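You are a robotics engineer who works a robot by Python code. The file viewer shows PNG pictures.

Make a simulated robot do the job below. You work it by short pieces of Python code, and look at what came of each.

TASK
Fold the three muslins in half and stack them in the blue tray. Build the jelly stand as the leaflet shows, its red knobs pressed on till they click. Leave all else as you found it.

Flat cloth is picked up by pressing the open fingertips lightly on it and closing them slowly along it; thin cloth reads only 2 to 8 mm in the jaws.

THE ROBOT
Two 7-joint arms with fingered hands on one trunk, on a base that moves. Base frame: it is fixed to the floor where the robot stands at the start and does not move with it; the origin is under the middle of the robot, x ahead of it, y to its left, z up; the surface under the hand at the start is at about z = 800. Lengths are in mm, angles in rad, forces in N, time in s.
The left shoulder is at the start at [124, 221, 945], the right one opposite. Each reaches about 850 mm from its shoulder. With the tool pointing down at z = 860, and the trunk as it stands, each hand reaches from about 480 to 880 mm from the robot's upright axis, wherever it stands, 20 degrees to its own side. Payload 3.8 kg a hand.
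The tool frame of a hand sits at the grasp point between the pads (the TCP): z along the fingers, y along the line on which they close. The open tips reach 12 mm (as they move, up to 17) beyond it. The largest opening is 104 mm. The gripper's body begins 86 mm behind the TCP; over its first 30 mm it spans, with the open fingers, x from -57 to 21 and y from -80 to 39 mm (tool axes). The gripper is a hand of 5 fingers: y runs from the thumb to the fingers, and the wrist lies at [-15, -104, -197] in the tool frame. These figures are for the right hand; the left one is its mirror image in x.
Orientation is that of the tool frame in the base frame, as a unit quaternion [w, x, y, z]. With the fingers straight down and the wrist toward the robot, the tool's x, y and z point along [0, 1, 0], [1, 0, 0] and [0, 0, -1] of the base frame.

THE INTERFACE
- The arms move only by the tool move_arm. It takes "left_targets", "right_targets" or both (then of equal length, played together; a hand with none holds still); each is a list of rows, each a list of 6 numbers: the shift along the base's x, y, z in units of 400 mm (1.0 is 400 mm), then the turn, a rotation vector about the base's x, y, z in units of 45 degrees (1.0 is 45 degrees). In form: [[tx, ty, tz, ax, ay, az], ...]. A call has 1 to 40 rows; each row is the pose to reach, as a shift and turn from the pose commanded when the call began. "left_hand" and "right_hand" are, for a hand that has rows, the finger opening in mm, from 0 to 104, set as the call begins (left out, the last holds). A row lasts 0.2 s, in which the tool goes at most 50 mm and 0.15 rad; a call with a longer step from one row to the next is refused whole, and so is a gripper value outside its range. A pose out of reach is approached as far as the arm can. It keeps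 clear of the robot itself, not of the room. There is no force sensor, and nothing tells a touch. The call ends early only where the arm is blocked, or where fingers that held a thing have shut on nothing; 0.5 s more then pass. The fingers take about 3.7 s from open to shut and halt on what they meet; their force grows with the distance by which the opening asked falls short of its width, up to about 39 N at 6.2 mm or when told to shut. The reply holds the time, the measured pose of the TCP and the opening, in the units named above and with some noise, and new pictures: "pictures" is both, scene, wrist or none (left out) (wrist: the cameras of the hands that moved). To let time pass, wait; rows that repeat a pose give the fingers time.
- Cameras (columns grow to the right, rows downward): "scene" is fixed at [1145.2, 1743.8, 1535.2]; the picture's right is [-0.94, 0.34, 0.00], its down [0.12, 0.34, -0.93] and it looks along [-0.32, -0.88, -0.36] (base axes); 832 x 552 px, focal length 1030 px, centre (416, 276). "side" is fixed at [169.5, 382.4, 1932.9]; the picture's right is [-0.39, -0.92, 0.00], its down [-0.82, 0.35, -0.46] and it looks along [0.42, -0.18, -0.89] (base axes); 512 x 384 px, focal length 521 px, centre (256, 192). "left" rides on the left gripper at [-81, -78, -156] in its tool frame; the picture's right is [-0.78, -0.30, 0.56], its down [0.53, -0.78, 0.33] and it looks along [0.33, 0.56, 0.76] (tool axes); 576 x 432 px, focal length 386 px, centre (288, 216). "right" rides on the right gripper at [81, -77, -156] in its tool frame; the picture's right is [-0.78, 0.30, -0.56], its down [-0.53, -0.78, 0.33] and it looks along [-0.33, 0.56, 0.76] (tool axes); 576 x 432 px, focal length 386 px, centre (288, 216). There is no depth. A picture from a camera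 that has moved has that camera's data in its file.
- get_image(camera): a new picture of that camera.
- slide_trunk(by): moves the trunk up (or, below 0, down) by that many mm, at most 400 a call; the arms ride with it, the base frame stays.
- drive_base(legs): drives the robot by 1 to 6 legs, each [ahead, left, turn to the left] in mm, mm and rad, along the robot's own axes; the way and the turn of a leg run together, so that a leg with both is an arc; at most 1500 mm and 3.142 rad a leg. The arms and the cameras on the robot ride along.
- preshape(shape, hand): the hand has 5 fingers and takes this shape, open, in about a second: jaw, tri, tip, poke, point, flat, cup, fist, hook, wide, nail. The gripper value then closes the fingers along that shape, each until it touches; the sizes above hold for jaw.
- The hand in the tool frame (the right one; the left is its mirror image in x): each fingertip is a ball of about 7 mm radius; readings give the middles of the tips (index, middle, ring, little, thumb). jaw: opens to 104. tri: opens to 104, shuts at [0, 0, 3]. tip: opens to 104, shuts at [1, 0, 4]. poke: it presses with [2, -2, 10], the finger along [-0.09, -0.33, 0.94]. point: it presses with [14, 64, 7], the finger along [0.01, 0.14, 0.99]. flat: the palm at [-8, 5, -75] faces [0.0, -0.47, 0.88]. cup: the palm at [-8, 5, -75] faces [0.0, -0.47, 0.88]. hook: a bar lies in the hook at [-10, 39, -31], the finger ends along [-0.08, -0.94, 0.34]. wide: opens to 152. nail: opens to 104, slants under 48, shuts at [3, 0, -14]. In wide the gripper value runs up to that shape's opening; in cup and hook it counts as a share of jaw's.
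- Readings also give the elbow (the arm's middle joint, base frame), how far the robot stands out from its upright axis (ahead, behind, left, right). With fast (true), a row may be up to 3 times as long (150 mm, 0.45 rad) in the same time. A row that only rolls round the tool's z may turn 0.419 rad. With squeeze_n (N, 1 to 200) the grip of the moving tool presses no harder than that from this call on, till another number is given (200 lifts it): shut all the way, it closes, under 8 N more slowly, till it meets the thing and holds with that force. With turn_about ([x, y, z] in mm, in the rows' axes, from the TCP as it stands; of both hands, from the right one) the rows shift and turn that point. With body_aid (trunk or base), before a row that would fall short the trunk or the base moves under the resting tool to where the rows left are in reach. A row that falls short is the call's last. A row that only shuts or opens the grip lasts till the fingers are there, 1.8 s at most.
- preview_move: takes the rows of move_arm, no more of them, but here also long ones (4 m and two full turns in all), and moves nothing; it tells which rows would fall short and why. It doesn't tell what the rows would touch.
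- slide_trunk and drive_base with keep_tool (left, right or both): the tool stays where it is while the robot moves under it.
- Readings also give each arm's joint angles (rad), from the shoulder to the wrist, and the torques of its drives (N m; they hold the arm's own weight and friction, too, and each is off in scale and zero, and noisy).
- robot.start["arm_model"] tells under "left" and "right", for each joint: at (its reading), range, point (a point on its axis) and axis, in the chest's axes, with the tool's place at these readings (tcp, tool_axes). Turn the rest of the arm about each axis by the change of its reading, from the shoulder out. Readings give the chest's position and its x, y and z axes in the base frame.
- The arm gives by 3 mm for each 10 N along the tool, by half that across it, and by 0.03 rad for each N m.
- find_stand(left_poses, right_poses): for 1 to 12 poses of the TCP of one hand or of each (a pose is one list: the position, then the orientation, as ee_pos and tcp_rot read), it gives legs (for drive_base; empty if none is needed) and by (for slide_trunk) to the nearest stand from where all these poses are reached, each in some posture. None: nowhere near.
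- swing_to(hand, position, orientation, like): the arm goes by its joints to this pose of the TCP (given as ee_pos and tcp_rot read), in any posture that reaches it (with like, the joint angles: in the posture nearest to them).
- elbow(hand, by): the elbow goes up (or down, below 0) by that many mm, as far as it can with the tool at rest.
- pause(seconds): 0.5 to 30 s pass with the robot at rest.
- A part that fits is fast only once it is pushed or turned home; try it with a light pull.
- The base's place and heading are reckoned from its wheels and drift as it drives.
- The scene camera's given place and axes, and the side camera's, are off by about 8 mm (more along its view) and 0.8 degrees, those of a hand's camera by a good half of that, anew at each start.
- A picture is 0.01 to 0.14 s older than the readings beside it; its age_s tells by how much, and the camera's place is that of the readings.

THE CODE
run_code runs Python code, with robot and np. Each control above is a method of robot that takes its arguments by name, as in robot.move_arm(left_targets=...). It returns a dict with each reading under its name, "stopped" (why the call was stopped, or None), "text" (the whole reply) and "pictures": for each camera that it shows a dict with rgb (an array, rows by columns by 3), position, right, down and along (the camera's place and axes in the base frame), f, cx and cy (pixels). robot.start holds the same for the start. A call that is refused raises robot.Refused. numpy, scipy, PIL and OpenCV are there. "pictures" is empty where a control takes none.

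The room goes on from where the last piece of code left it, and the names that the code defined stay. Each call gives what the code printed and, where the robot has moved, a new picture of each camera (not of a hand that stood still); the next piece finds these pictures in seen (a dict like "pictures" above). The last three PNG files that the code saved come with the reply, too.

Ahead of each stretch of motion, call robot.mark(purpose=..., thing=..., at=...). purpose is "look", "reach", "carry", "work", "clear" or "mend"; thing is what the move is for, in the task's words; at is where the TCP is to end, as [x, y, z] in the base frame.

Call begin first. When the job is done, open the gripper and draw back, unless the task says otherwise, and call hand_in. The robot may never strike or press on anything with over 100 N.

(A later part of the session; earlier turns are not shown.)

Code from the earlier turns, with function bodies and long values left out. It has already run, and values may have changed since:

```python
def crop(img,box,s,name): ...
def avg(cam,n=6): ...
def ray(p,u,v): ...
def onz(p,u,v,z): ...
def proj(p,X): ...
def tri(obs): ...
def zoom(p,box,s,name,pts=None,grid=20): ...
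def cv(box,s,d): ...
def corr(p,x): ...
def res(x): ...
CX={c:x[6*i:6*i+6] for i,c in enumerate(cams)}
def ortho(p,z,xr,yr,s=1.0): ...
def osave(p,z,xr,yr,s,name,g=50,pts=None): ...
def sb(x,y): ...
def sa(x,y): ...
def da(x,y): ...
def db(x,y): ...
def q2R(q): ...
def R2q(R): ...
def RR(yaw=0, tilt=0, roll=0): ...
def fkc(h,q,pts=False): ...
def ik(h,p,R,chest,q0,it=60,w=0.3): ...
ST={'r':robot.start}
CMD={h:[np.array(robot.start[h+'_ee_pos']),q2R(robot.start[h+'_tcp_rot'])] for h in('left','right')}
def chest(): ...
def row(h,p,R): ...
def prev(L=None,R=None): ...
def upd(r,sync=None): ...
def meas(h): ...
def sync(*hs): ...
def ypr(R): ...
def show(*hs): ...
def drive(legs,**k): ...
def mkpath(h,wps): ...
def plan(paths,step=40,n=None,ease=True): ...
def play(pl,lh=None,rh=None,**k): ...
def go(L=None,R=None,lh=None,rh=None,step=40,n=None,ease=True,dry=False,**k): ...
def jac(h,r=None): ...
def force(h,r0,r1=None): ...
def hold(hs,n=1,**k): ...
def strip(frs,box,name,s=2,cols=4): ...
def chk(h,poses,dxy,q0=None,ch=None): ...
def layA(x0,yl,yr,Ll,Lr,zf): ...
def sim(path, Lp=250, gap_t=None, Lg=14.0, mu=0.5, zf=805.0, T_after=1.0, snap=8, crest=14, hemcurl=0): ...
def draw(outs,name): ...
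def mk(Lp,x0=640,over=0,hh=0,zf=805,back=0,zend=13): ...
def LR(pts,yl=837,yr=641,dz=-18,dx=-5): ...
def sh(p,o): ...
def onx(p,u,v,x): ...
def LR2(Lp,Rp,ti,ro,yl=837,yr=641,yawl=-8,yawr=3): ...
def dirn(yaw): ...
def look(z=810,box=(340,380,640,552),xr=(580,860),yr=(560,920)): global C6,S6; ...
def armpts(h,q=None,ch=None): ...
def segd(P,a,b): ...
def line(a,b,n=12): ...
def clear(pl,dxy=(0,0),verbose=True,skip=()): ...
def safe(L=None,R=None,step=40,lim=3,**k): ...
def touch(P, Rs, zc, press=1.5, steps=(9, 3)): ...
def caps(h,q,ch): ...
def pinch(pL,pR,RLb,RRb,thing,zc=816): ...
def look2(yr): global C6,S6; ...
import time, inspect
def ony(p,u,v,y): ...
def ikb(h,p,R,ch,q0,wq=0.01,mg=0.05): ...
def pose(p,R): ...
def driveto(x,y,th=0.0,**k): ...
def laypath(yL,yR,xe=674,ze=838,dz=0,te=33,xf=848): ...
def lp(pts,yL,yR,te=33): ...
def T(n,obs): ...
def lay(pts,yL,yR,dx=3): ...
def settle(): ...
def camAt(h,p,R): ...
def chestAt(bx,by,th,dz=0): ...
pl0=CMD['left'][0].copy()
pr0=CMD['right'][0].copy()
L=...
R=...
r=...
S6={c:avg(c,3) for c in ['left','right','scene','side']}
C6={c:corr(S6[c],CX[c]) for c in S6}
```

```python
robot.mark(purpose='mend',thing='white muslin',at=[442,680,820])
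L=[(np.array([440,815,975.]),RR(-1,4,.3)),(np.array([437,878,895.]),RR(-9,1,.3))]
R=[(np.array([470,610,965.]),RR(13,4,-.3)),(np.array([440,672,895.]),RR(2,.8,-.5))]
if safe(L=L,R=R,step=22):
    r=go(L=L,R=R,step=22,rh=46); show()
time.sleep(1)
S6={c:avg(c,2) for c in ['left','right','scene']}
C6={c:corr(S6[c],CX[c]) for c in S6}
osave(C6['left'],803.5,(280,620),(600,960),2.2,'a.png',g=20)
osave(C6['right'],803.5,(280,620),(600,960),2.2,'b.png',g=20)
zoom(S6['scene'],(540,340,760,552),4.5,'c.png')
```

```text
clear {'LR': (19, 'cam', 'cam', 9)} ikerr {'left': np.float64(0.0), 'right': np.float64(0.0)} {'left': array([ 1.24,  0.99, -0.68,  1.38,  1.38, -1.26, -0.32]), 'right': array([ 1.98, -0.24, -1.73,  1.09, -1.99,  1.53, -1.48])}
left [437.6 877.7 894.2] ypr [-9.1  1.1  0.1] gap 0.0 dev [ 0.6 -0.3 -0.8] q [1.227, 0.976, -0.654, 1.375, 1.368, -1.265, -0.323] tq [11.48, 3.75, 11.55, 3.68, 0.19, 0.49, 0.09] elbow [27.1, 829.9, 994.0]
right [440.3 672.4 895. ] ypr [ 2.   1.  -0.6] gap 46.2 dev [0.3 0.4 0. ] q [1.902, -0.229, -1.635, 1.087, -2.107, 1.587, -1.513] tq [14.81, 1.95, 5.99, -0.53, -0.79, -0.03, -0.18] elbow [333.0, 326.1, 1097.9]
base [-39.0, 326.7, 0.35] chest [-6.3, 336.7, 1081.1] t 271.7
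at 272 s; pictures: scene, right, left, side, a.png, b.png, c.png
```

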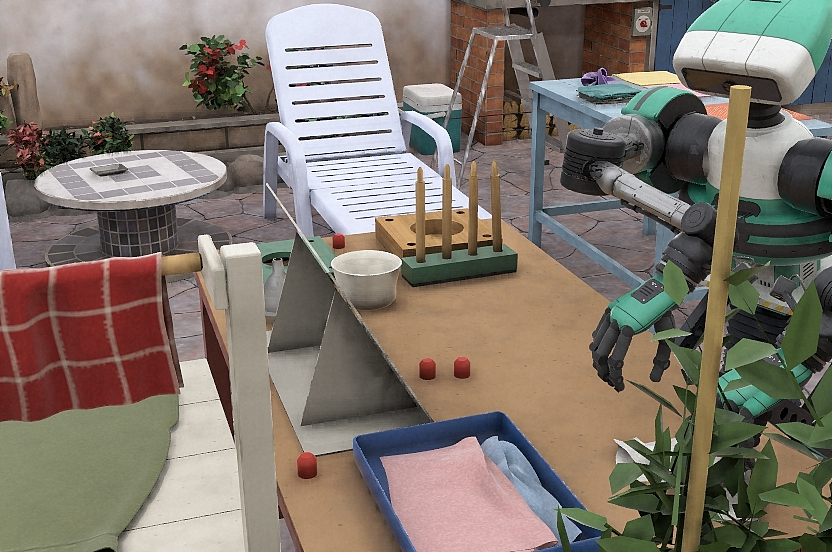

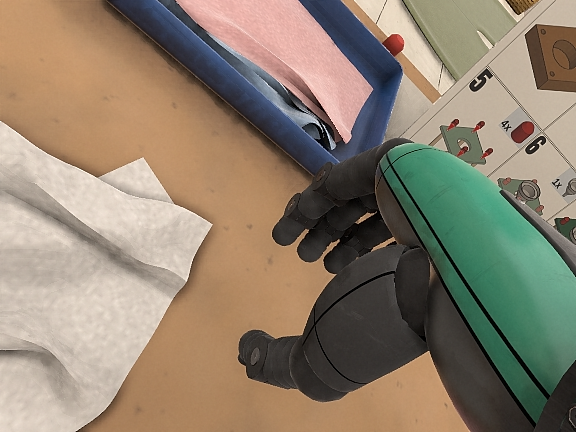

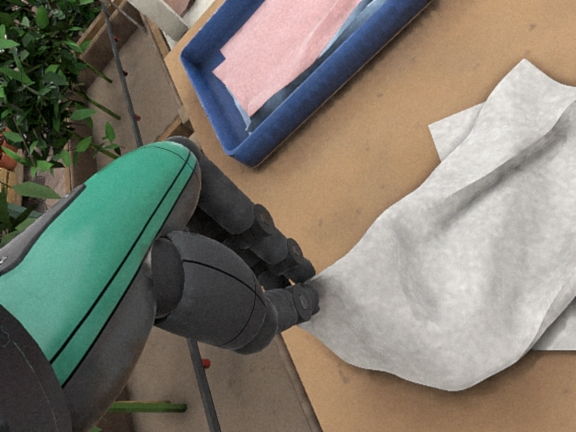

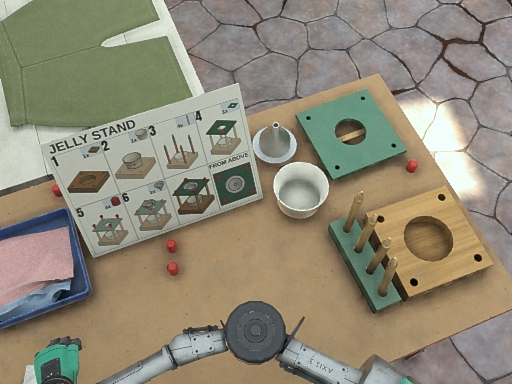

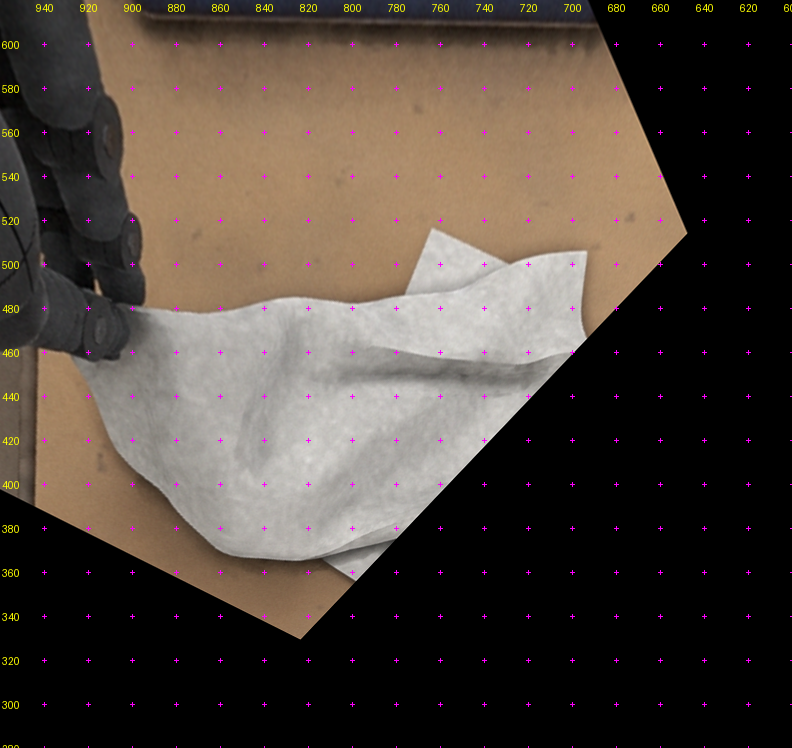

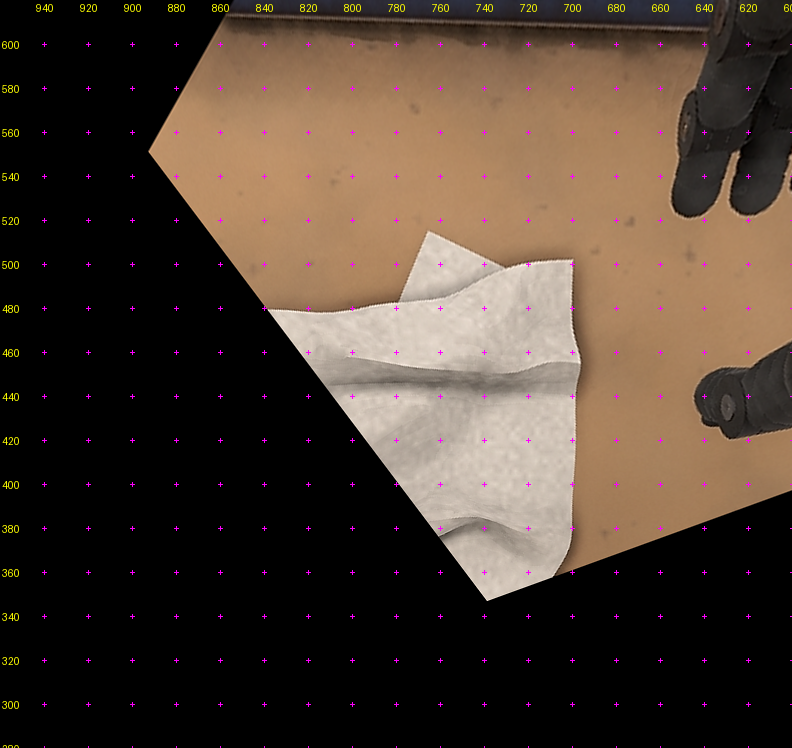

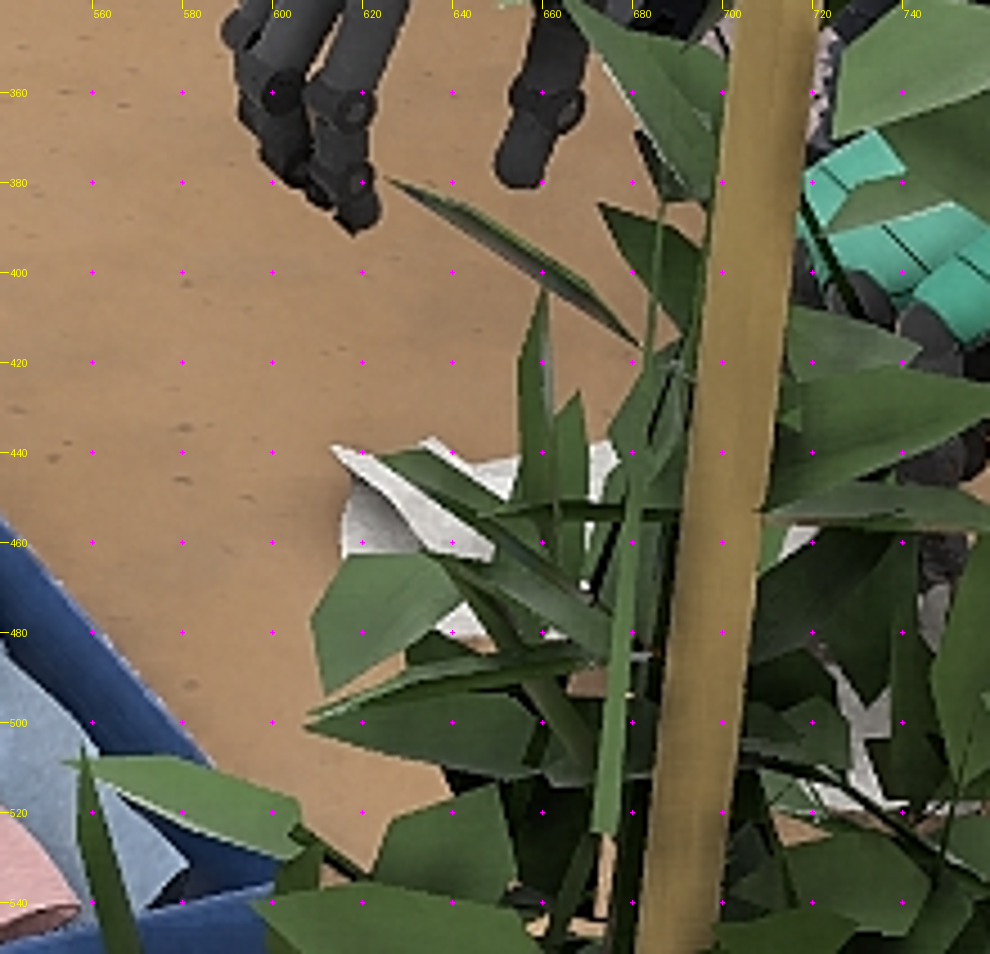

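```python
RRb=RR(2,0.8,-0.5)
R=[(np.array([444,712,865.]),RRb),(np.array([445,726,838.]),RRb),(np.array([445,726,816.]),RRb)]
if safe(R=R,step=14):
    r0=ST['r']; r=go(R=R,step=14,rh=38); show('right'); print(force('right',r0),r['right_fingertips'])
time.sleep(.5)
S6={c:avg(c,2) for c in ['left','right']}
strip([S6['left'],S6['right']],(130,120,450,400),'a.png',s=2.4,cols=2)
```

```text
clear {'LR': (-5, 'cam', 'cam', 2)} ikerr {'right': np.float64(128.2)} {'right': array([ 1.7 , -0.38, -1.67,  0.6 , -2.24,  1.41, -1.62])}
right hand would fall short: row 5, 6, 7, 8, 9 (row 5: joint 2 at its end (1 is at the shoulder); short by 13.0 mm and 0.0 rad; the last pose is in reach with the trunk moved by -150.0 mm; with body_aid the robot looks for a place from which the rows are in reach)
right fingertips at the last pose, as now bent (base frame): [[475.0, 733.0, 813.0], [476.0, 716.0, 813.0], [477.0, 699.0, 817.0], [479.0, 684.0, 830.0], [414.0, 725.0, 813.0]]
at 272 s; pictures: scene, side, a.png
```

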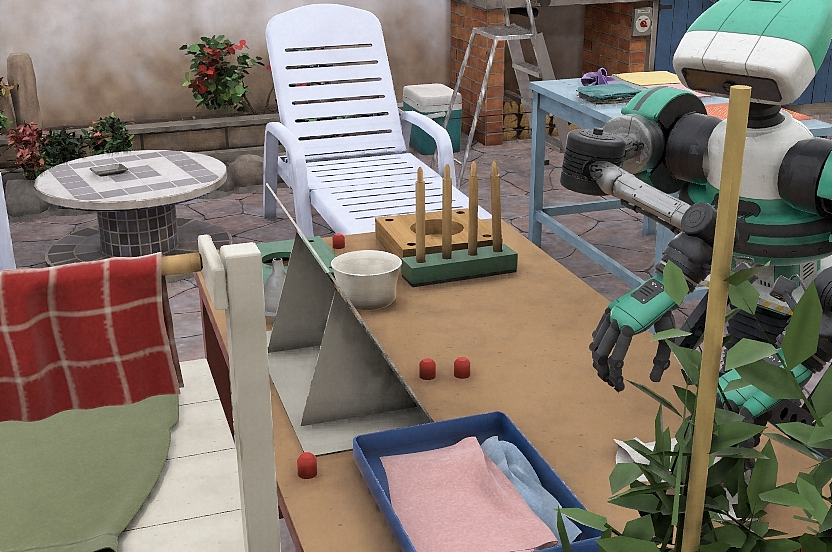

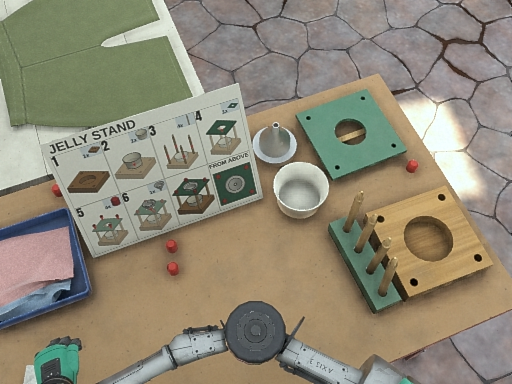

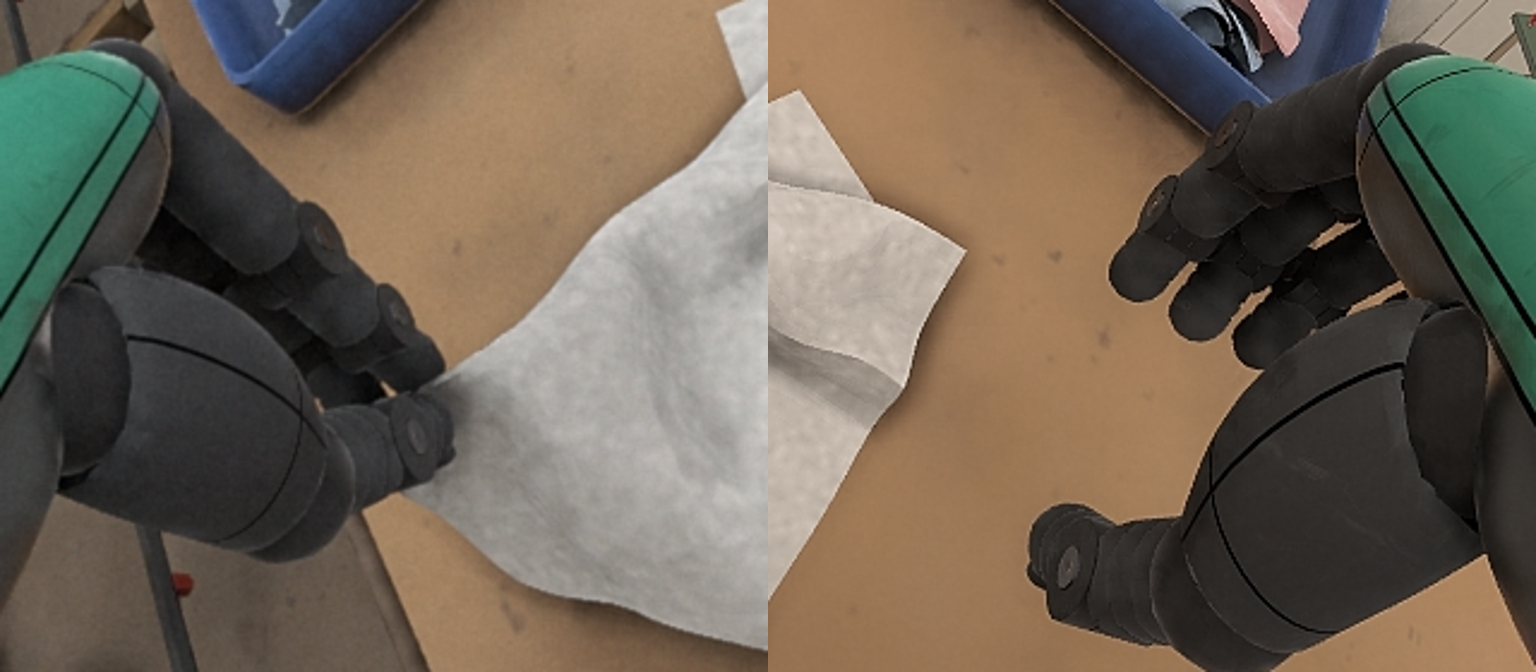

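```python
for yaw,rl,y in((16,0,724),(22,0,723),(22,2,722),(28,0,722)):
    Rb=RR(yaw,0.8,rl)
    R=[(np.array([442,690,865.]),RR(yaw*.6,.8,rl)),(np.array([445,y,838.]),Rb),(np.array([445,y,816.]),Rb)]
    print(yaw,rl,y,safe(R=R,step=14))
```

```text
clear {'LR': (14, 'cam', 'cam', 5)} ikerr {'right': np.float64(0.0)} {'right': array([ 1.78, -0.37, -1.77,  0.82, -2.12,  1.26, -1.72])}
16 0 724 True
clear {'LR': (21, 'cam', 'cam', 0)} ikerr {'right': np.float64(0.0)} {'right': array([ 1.79, -0.32, -1.78,  0.9 , -2.11,  1.2 , -1.79])}
22 0 723 True
clear {'LR': (21, 'cam', 'cam', 0)} ikerr {'right': np.float64(0.0)} {'right': array([ 1.79, -0.28, -1.78,  0.95, -2.11,  1.18, -1.75])}
22 2 722 True
clear {'LR': (21, 'cam', 'cam', 0)} ikerr {'right': np.float64(0.0)} {'right': array([ 1.8 , -0.27, -1.78,  0.96, -2.09,  1.14, -1.86])}
28 0 722 True
at 272 s; pictures: scene, side
```

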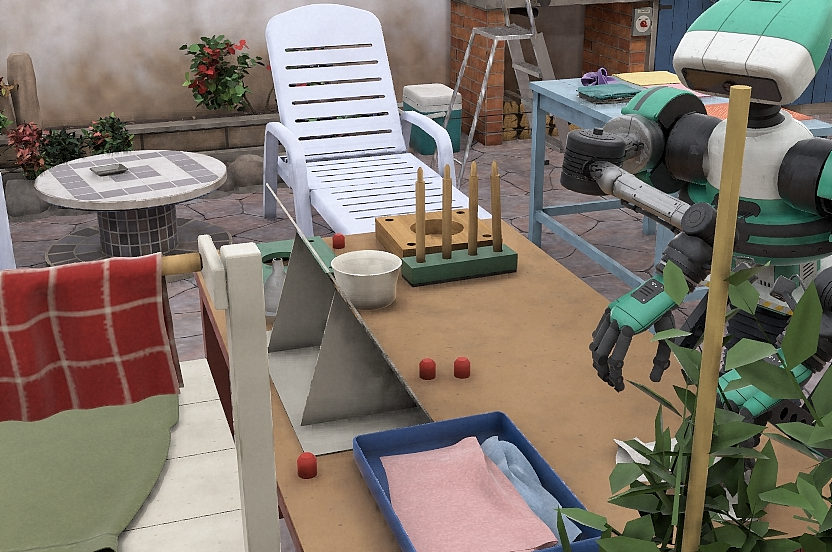

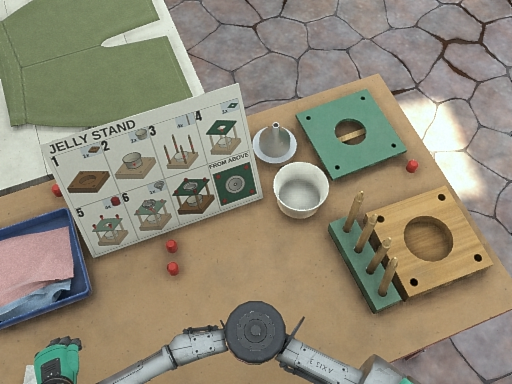

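```python
Rb=RR(18,0.8,0)
R=[(np.array([442,692,865.]),RR(11,.8,0)),(np.array([445,725,838.]),Rb),(np.array([445,725,816.]),Rb)]
if safe(R=R,step=14):
    r0=ST['r']; r=go(R=R,step=14,rh=38); show('right'); print(force('right',r0),r['right_fingertips'])
time.sleep(.5)
S6={c:avg(c,2) for c in ['left','right']}
strip([S6['right']],(100,120,450,420),'a.png',s=3,cols=1)
```

```text
clear {'LR': (15, 'cam', 'cam', 5)} ikerr {'right': np.float64(0.0)} {'right': array([ 1.78, -0.36, -1.77,  0.84, -2.11,  1.24, -1.75])}
right [444.9 724.8 818.1] ypr [18.   0.8 -0.1] gap 38.4 dev [-0.1 -0.2  2.1] q [1.719, -0.356, -1.665, 0.829, -2.231, 1.283, -1.789] tq [12.98, -1.11, 4.43, 0.41, -0.47, -0.41, -0.19] elbow [307.9, 352.9, 1046.8]
base [-39.0, 326.7, 0.35] chest [-7.0, 335.6, 1081.3] t 274.3
[ 2.1 -2.3  3.5] [[5.8, 26.1, 4.1], [-10.7, 26.0, 2.8], [-28.5, 25.7, -0.8], [-43.1, 28.5, -13.0], [0.1, -27.6, 1.9]]
at 274 s; pictures: scene, right, side, a.png
```

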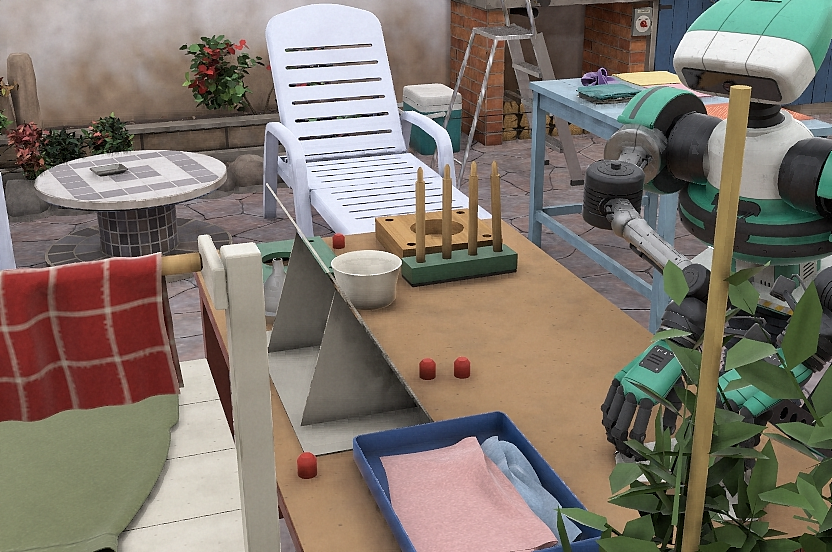

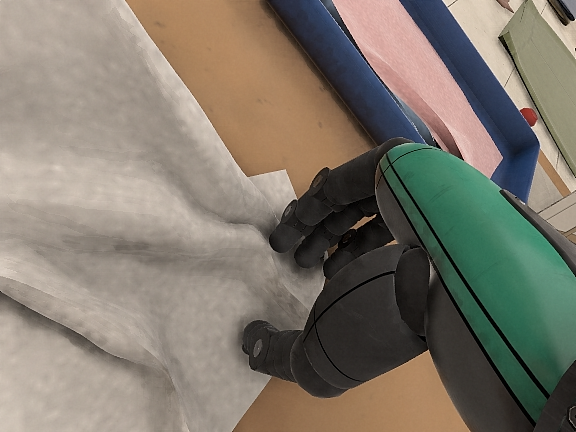

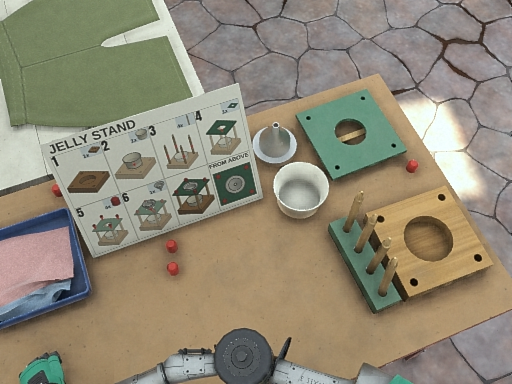

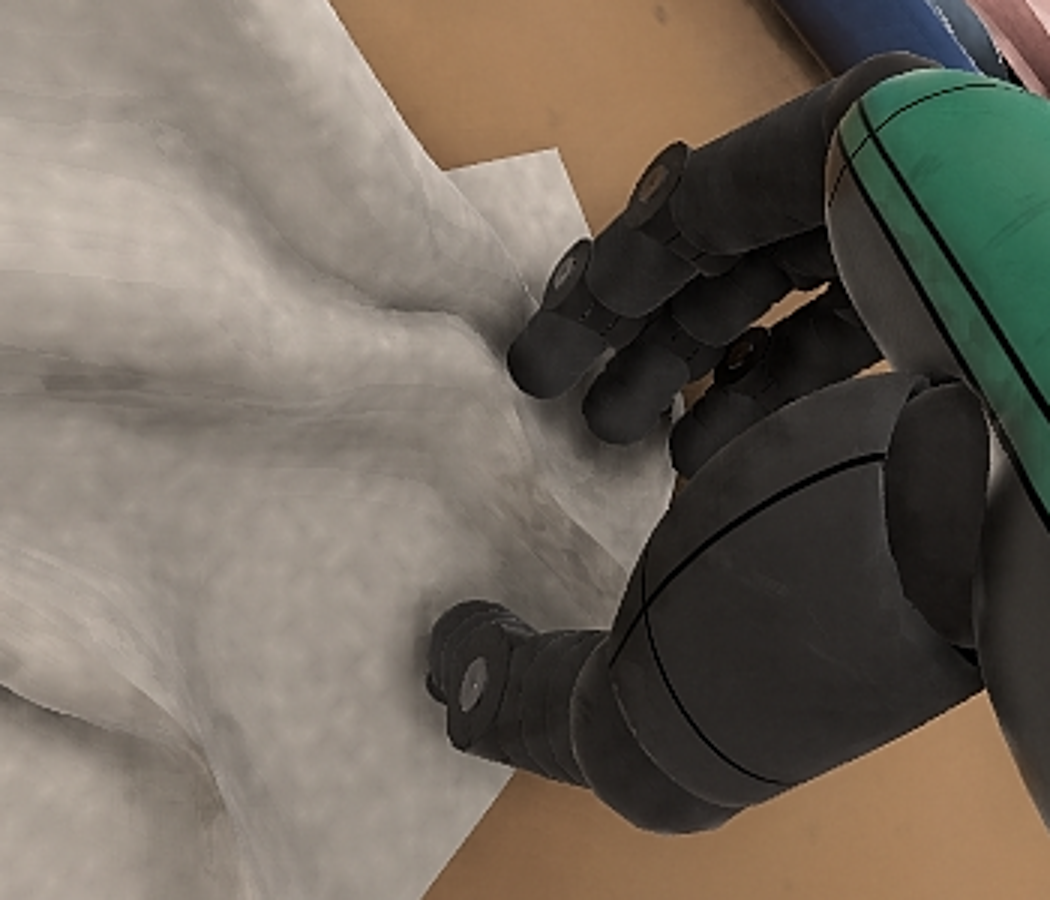

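```python
r=play({'right':[(CMD['right'][0]+[0,0,3.3],CMD['right'][1])]})
r=hold(['right'],1,rh=0,squeeze_n=11)
if r['right_finger_gap']>8: r=hold(['right'],3)
show('right'); print(r['right_fingertips'])
time.sleep(1)
S6={c:avg(c,2) for c in ['right']}
strip([S6['right']],(100,120,450,420),'a.png',s=3,cols=1)
```

```text
right [445.4 724.9 819.8] ypr [18.1  0.5 -0.2] gap 0.0 dev [ 0.4 -0.1  0.5] q [1.723, -0.353, -1.662, 0.831, -2.227, 1.286, -1.792] tq [14.44, -0.7, 4.86, -0.15, -0.49, -0.19, -0.2] elbow [308.1, 353.0, 1048.2]
base [-39.0, 326.7, 0.35] chest [-6.5, 336.1, 1080.9] t 276.8
[[5.3, 2.2, 4.2], [-11.4, 2.6, 4.4], [-28.1, 0.5, 1.0], [-42.6, 2.1, -12.1], [-0.6, -10.9, 4.0]]
at 277 s; pictures: scene, right, side, a.png
```

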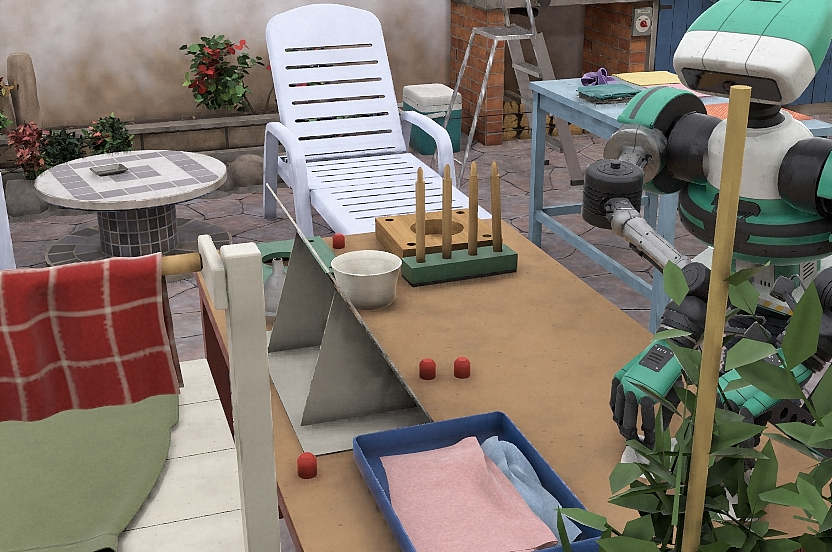

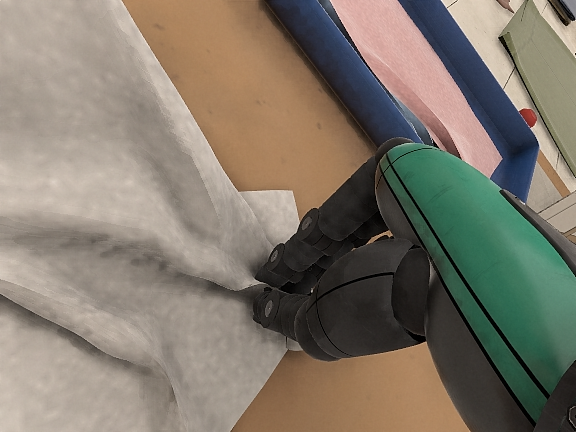

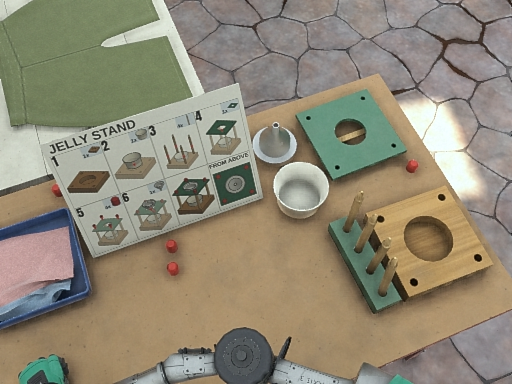

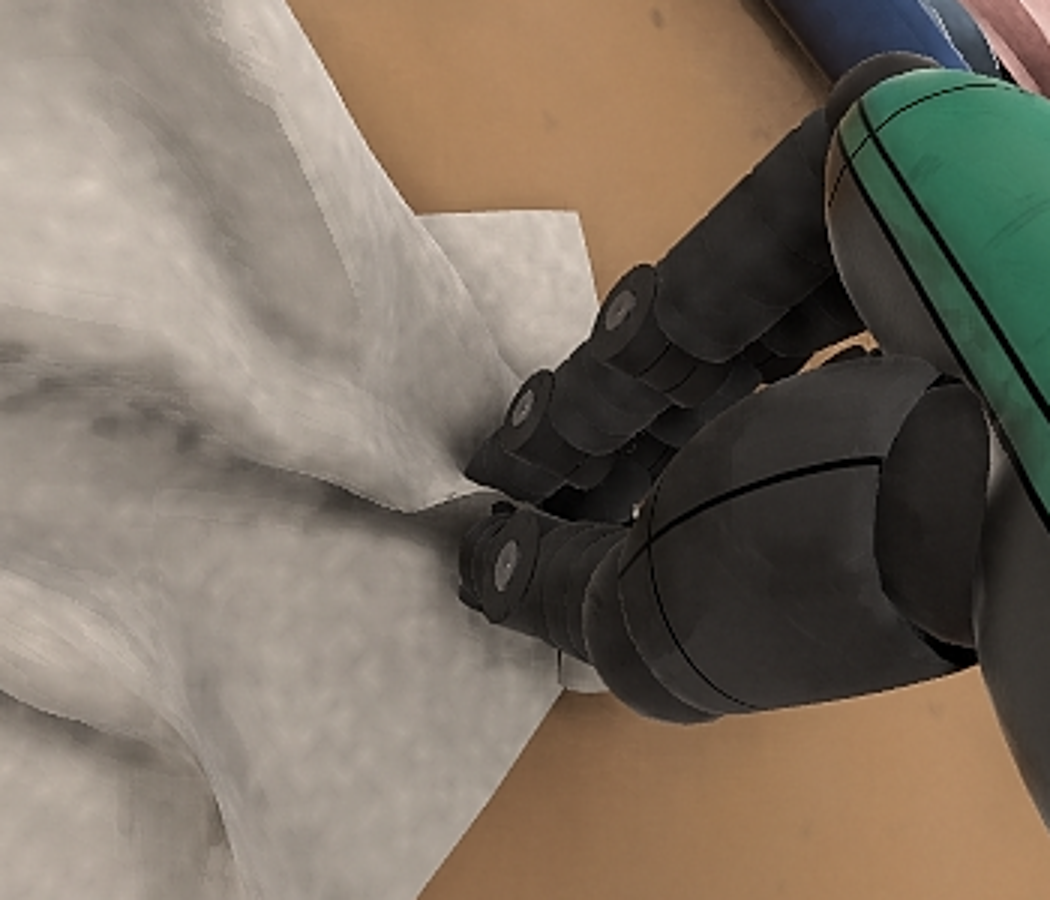

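```python
robot.mark(purpose='carry',thing='white muslin',at=[670,650,850])
pl0=CMD['left'][0].copy()
L=[(pl0+[0,0,4],RR(-9,1,.3)),(pl0+[0,-2,25],RR(-9,1,.3)),(np.array([437,868,960.]),RR(-9,2,.3)),(np.array([437,860,1010.]),RR(-9,4,.3))]
R=[(np.array([444,716,850.]),RR(18,.8,0)),(np.array([441,692,905.]),RR(14,1,0)),(np.array([439,680,958.]),RR(11,2,0)),(np.array([439,671,1010.]),RR(10,4,0))]
if safe(L=L,R=R,step=20):
    r=go(L=L,R=R,step=20)
    print(r['left_fingertips'],r['right_fingertips']); show()
time.sleep(1.5)
S6={c:avg(c,2) for c in ['left','right','scene']}
C6={c:corr(S6[c],CX[c]) for c in S6}
zoom(S6['scene'],(560,260,790,520),4,'a.png')
```

```text
clear {'LR': (17, 'cam', 'cam', 2)} ikerr {'left': np.float64(0.0), 'right': np.float64(0.0)} {'left': array([ 1.46,  0.96, -0.66,  1.39,  1.39, -1.44, -0.23]), 'right': array([ 2.15, -0.17, -1.59,  1.13, -1.94,  1.57, -1.68])}
[[-5.5, 0.8, 3.3], [10.6, -1.5, 4.0], [27.7, 0.1, 0.0], [42.5, 2.3, -11.8], [-1.7, -13.3, 3.1]] [[6.0, 1.7, 3.6], [-11.4, 2.6, 4.4], [-28.1, 0.5, 1.0], [-42.6, 2.1, -12.1], [-0.6, -10.9, 4.0]]
left [ 437.8  858.8 1009.5] ypr [-9.   4.   0.2] gap 0.0 dev [ 0.8 -1.2 -0.5] q [1.435, 0.934, -0.609, 1.393, 1.358, -1.463, -0.232] tq [12.72, 3.09, 11.39, 1.63, -0.76, 0.49, -0.3] elbow [48.9, 830.9, 1028.1]
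right [ 438.5  671.3 1010.7] ypr [10.1  4.1 -0.2] gap 0.0 dev [-0.5  0.3  0.7] q [2.077, -0.18, -1.501, 1.127, -2.049, 1.632, -1.705] tq [14.85, 3.48, 5.76, -1.61, -0.73, 0.64, -0.39] elbow [332.0, 310.9, 1150.9]
base [-39.0, 326.7, 0.35] chest [-6.5, 336.2, 1081.2] t 279.7
at 281 s; pictures: scene, right, left, side, a.png
```

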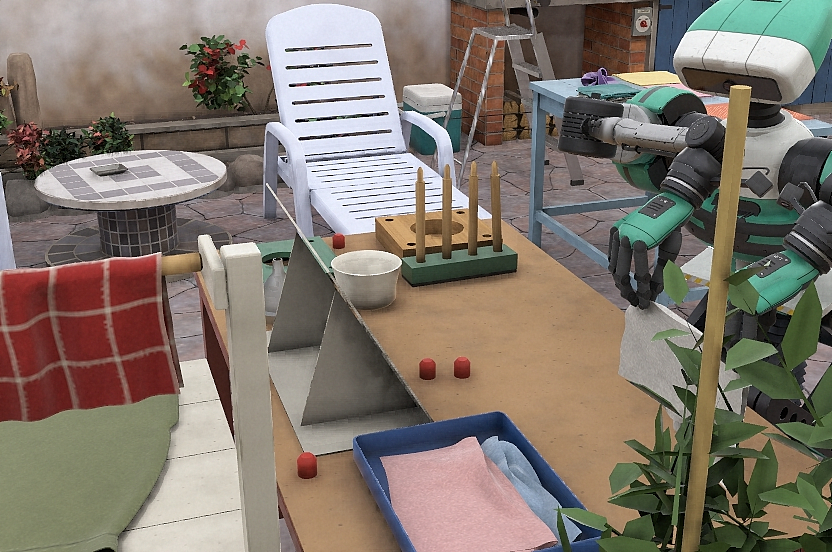

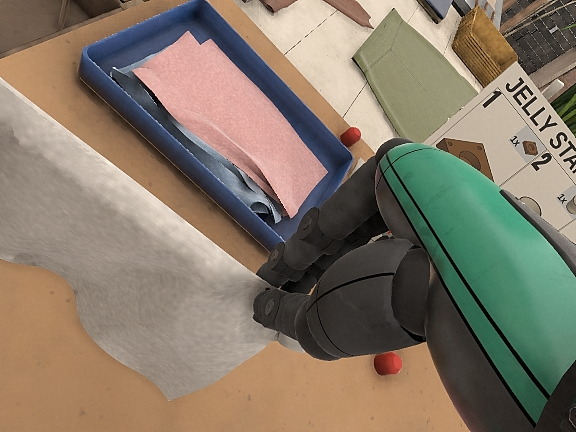

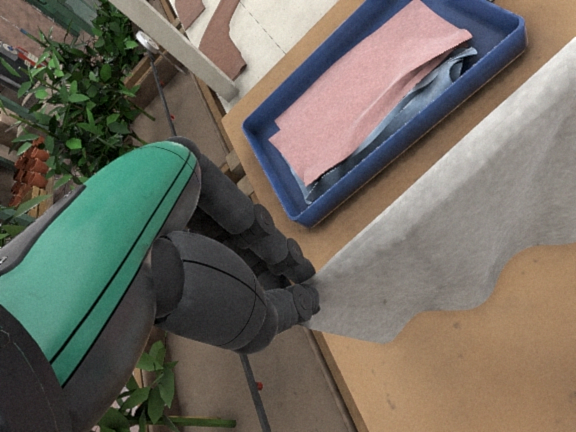

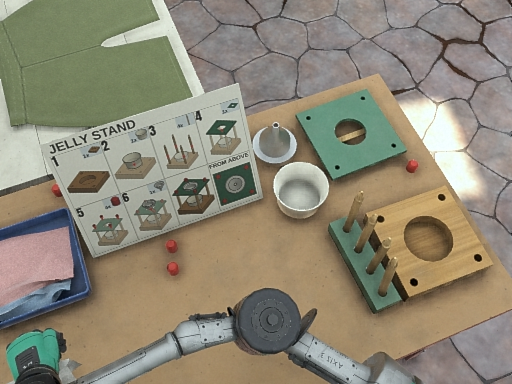

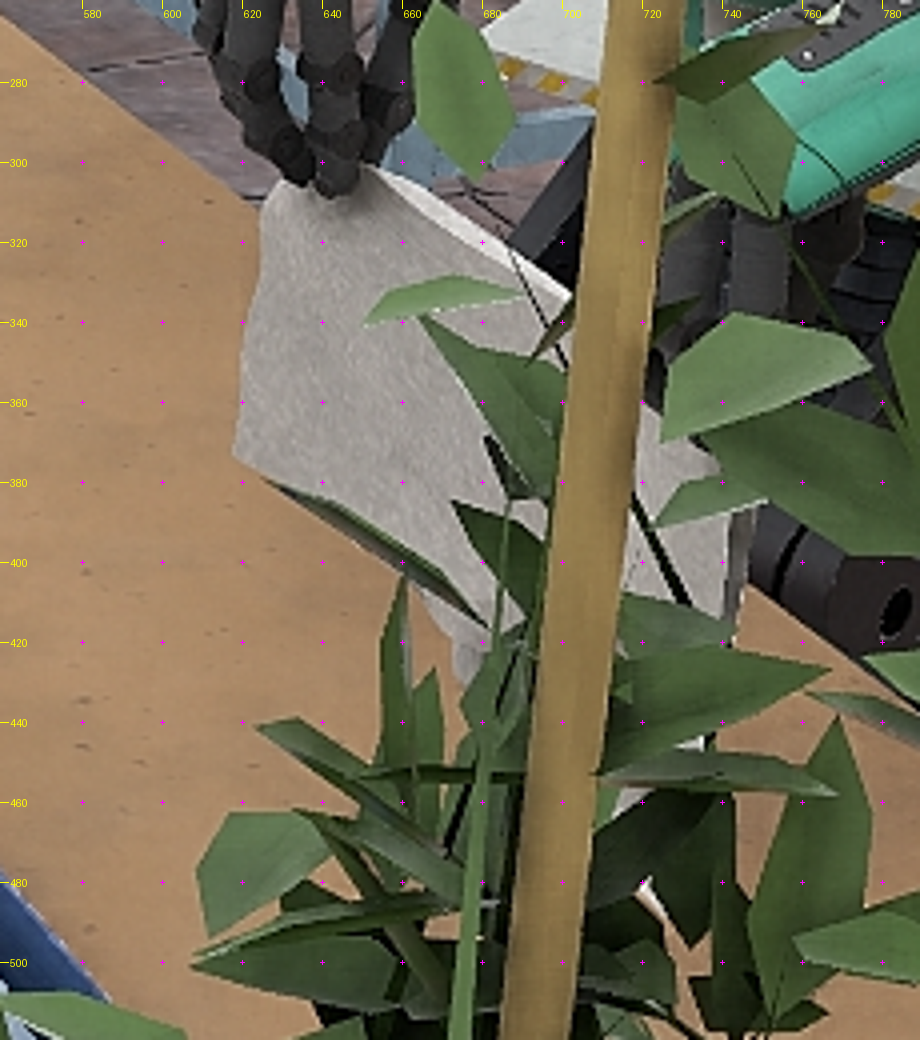

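```python
L=[(np.array([436,815,1016.]),RR(-2,6,.3)),(np.array([445,748,1020.]),RR(9,8,.3))]
R=[(np.array([460,632.5,1016.]),RR(17,6,0)),(np.array([504,574,1020.]),RR(29,8,0))]
print([round(np.linalg.norm(a[0]-b[0]),1) for a,b in zip(L,R)])
if safe(L=L,R=R,step=24):
    r=go(L=L,R=R,step=24); show()
    if not r['stopped']:
        r=drive([[60.,91.,-0.36],[0.,192.,0.]]); settle(); show(); print(ST['r']['left_fingertips'],ST['r']['right_fingertips'])
time.sleep(1)
S6={c:avg(c,2) for c in ['left','right','scene']}
C6={c:corr(S6[c],CX[c]) for c in S6}
zoom(S6['scene'],(460,260,700,552),3.6,'a.png')
```

```text
[np.float64(184.1), np.float64(183.7)]
clear {'LR': (15, 'cam', 'cam', 2)} ikerr {'left': np.float64(0.0), 'right': np.float64(0.0)} {'left': array([ 1.43,  0.94, -0.73,  1.84,  1.07, -1.46,  0.49]), 'right': array([ 2.1 ,  0.34, -1.55,  1.59, -2.  ,  1.34, -1.98])}
left [ 445.6  747.9 1019.5] ypr [9.  8.1 0.3] gap 0.0 dev [ 0.6 -0.1 -0.5] q [1.415, 0.923, -0.698, 1.84, 1.061, -1.477, 0.48] tq [10.85, 1.3, 11.56, 1.15, -0.53, 0.51, -0.02] elbow [51.9, 829.2, 1020.0]
right [ 504.1  574.4 1020.4] ypr [28.9  7.8 -0.1] gap 0.0 dev [0.1 0.4 0.4] q [2.04, 0.326, -1.475, 1.583, -2.047, 1.393, -2.005] tq [15.3, 0.73, 7.32, -1.67, -0.75, -0.32, -0.14] elbow [388.8, 175.0, 1141.0]
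base [-39.0, 326.7, 0.35] chest [-6.3, 336.3, 1080.4] t 282.5
left [ 612.4  833.3 1019.4] ypr [-12.5   8.1   0.2] gap 0.0 dev [0. 0. 0.] q [1.415, 0.923, -0.698, 1.838, 1.061, -1.477, 0.478] tq [11.17, 1.78, 11.5, 1.38, -0.63, 0.42, -0.03] elbow [275.9, 1052.0, 1019.8]
right [ 602.9  649.9 1020. ] ypr [ 7.3  7.8 -0.2] gap 0.0 dev [0. 0. 0.] q [2.04, 0.328, -1.477, 1.585, -2.049, 1.395, -2.004] tq [15.0, 1.38, 7.66, -1.31, -0.8, -0.29, -0.25] elbow [350.1, 320.1, 1141.0]
base [5.1, 613.1, -0.026] chest [41.3, 615.4, 1080.5] t 287.4
[[-5.5, 0.8, 3.3], [10.6, -1.5, 4.0], [27.7, 0.1, 0.0], [42.5, 2.3, -11.8], [-1.7, -13.3, 3.1]] [[6.0, 1.7, 3.6], [-10.9, 5.0, 5.0], [-28.1, 0.5, 1.0], [-42.6, 2.1, -12.1], [-0.6, -10.9, 4.0]]
at 288 s; pictures: scene, right, left, side, a.png
```

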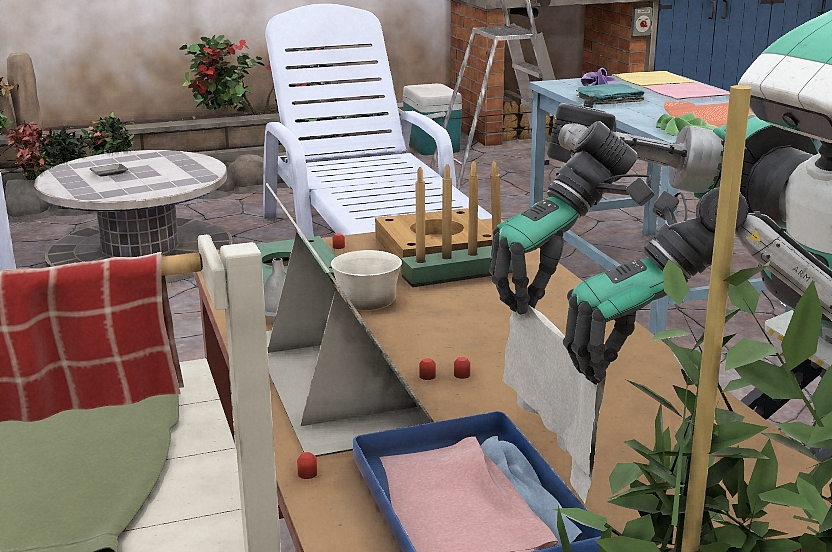

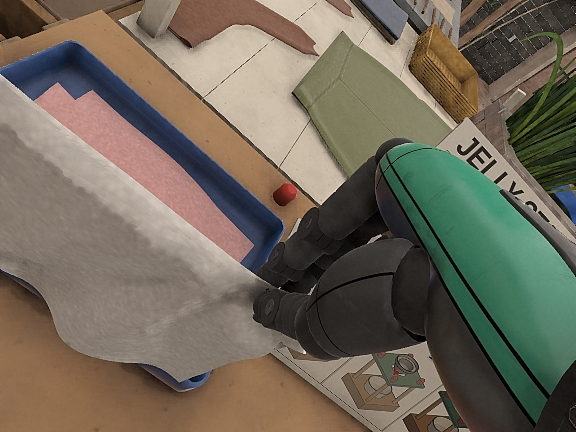

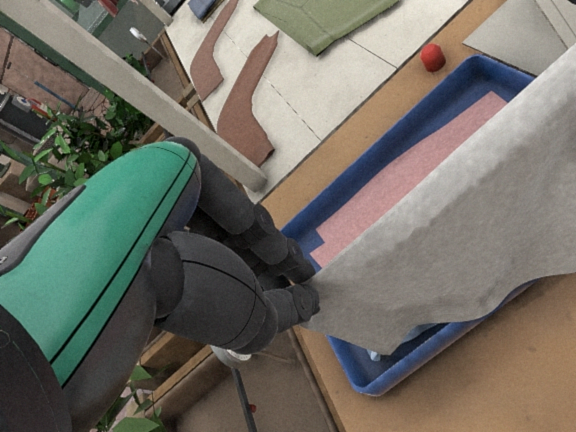

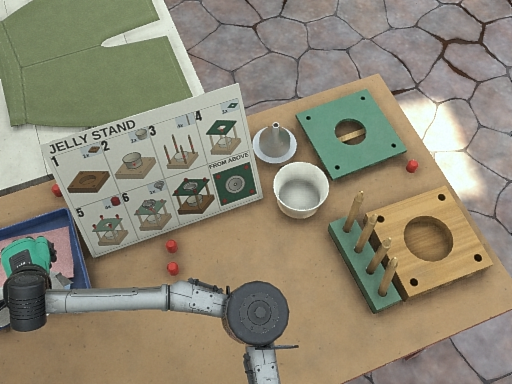

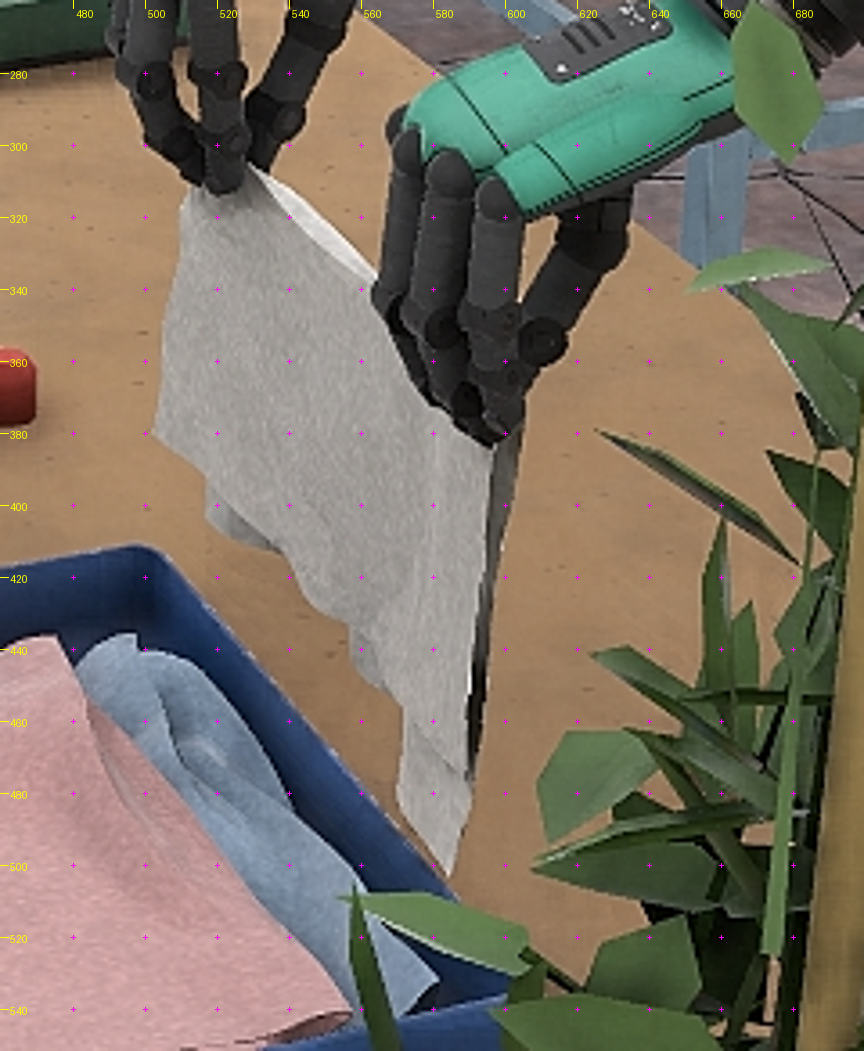

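```python
osave(C6['left'],835,(560,900),(540,920),2.2,'a.png',g=20)
osave(C6['right'],835,(560,900),(540,920),2.2,'b.png',g=20)
def lay(pts,yL,yR,dx=3,yaws=(-11,8)):
    return [(np.array([p[0]+dx,yL+(p[3] if len(p)>3 else 0),p[1]]),RR(yaws[0],p[2],0.3)) for p in pts],[(np.array([p[0]-dx,yR+(p[3] if len(p)>3 else 0),p[1]]),RR(yaws[1],p[2],-0.3)) for p in pts]
L,R=lay([(730,1022,22,0),(850,1018,34,0),(854,982,35),(849,956,35),(808,938,34),(757,913,33),(710,880,33),(682,850,33)],838,654,dx=3)
print(safe(L=L,R=R,step=30))
```

```text
clear {('right', 'leaflet'): (27, 'palm_o', 10), 'LR': (19, 'cam', 'cam', 0)} ikerr {'left': np.float64(0.0), 'right': np.float64(0.4)} {'left': array([ 0.8 ,  0.92, -0.64,  1.81,  0.37, -0.65,  0.72]), 'right': array([ 1.95,  0.24, -2.07,  1.57, -2.84,  1.01, -1.24])}
True
at 288 s; pictures: scene, side, a.png, b.png
```

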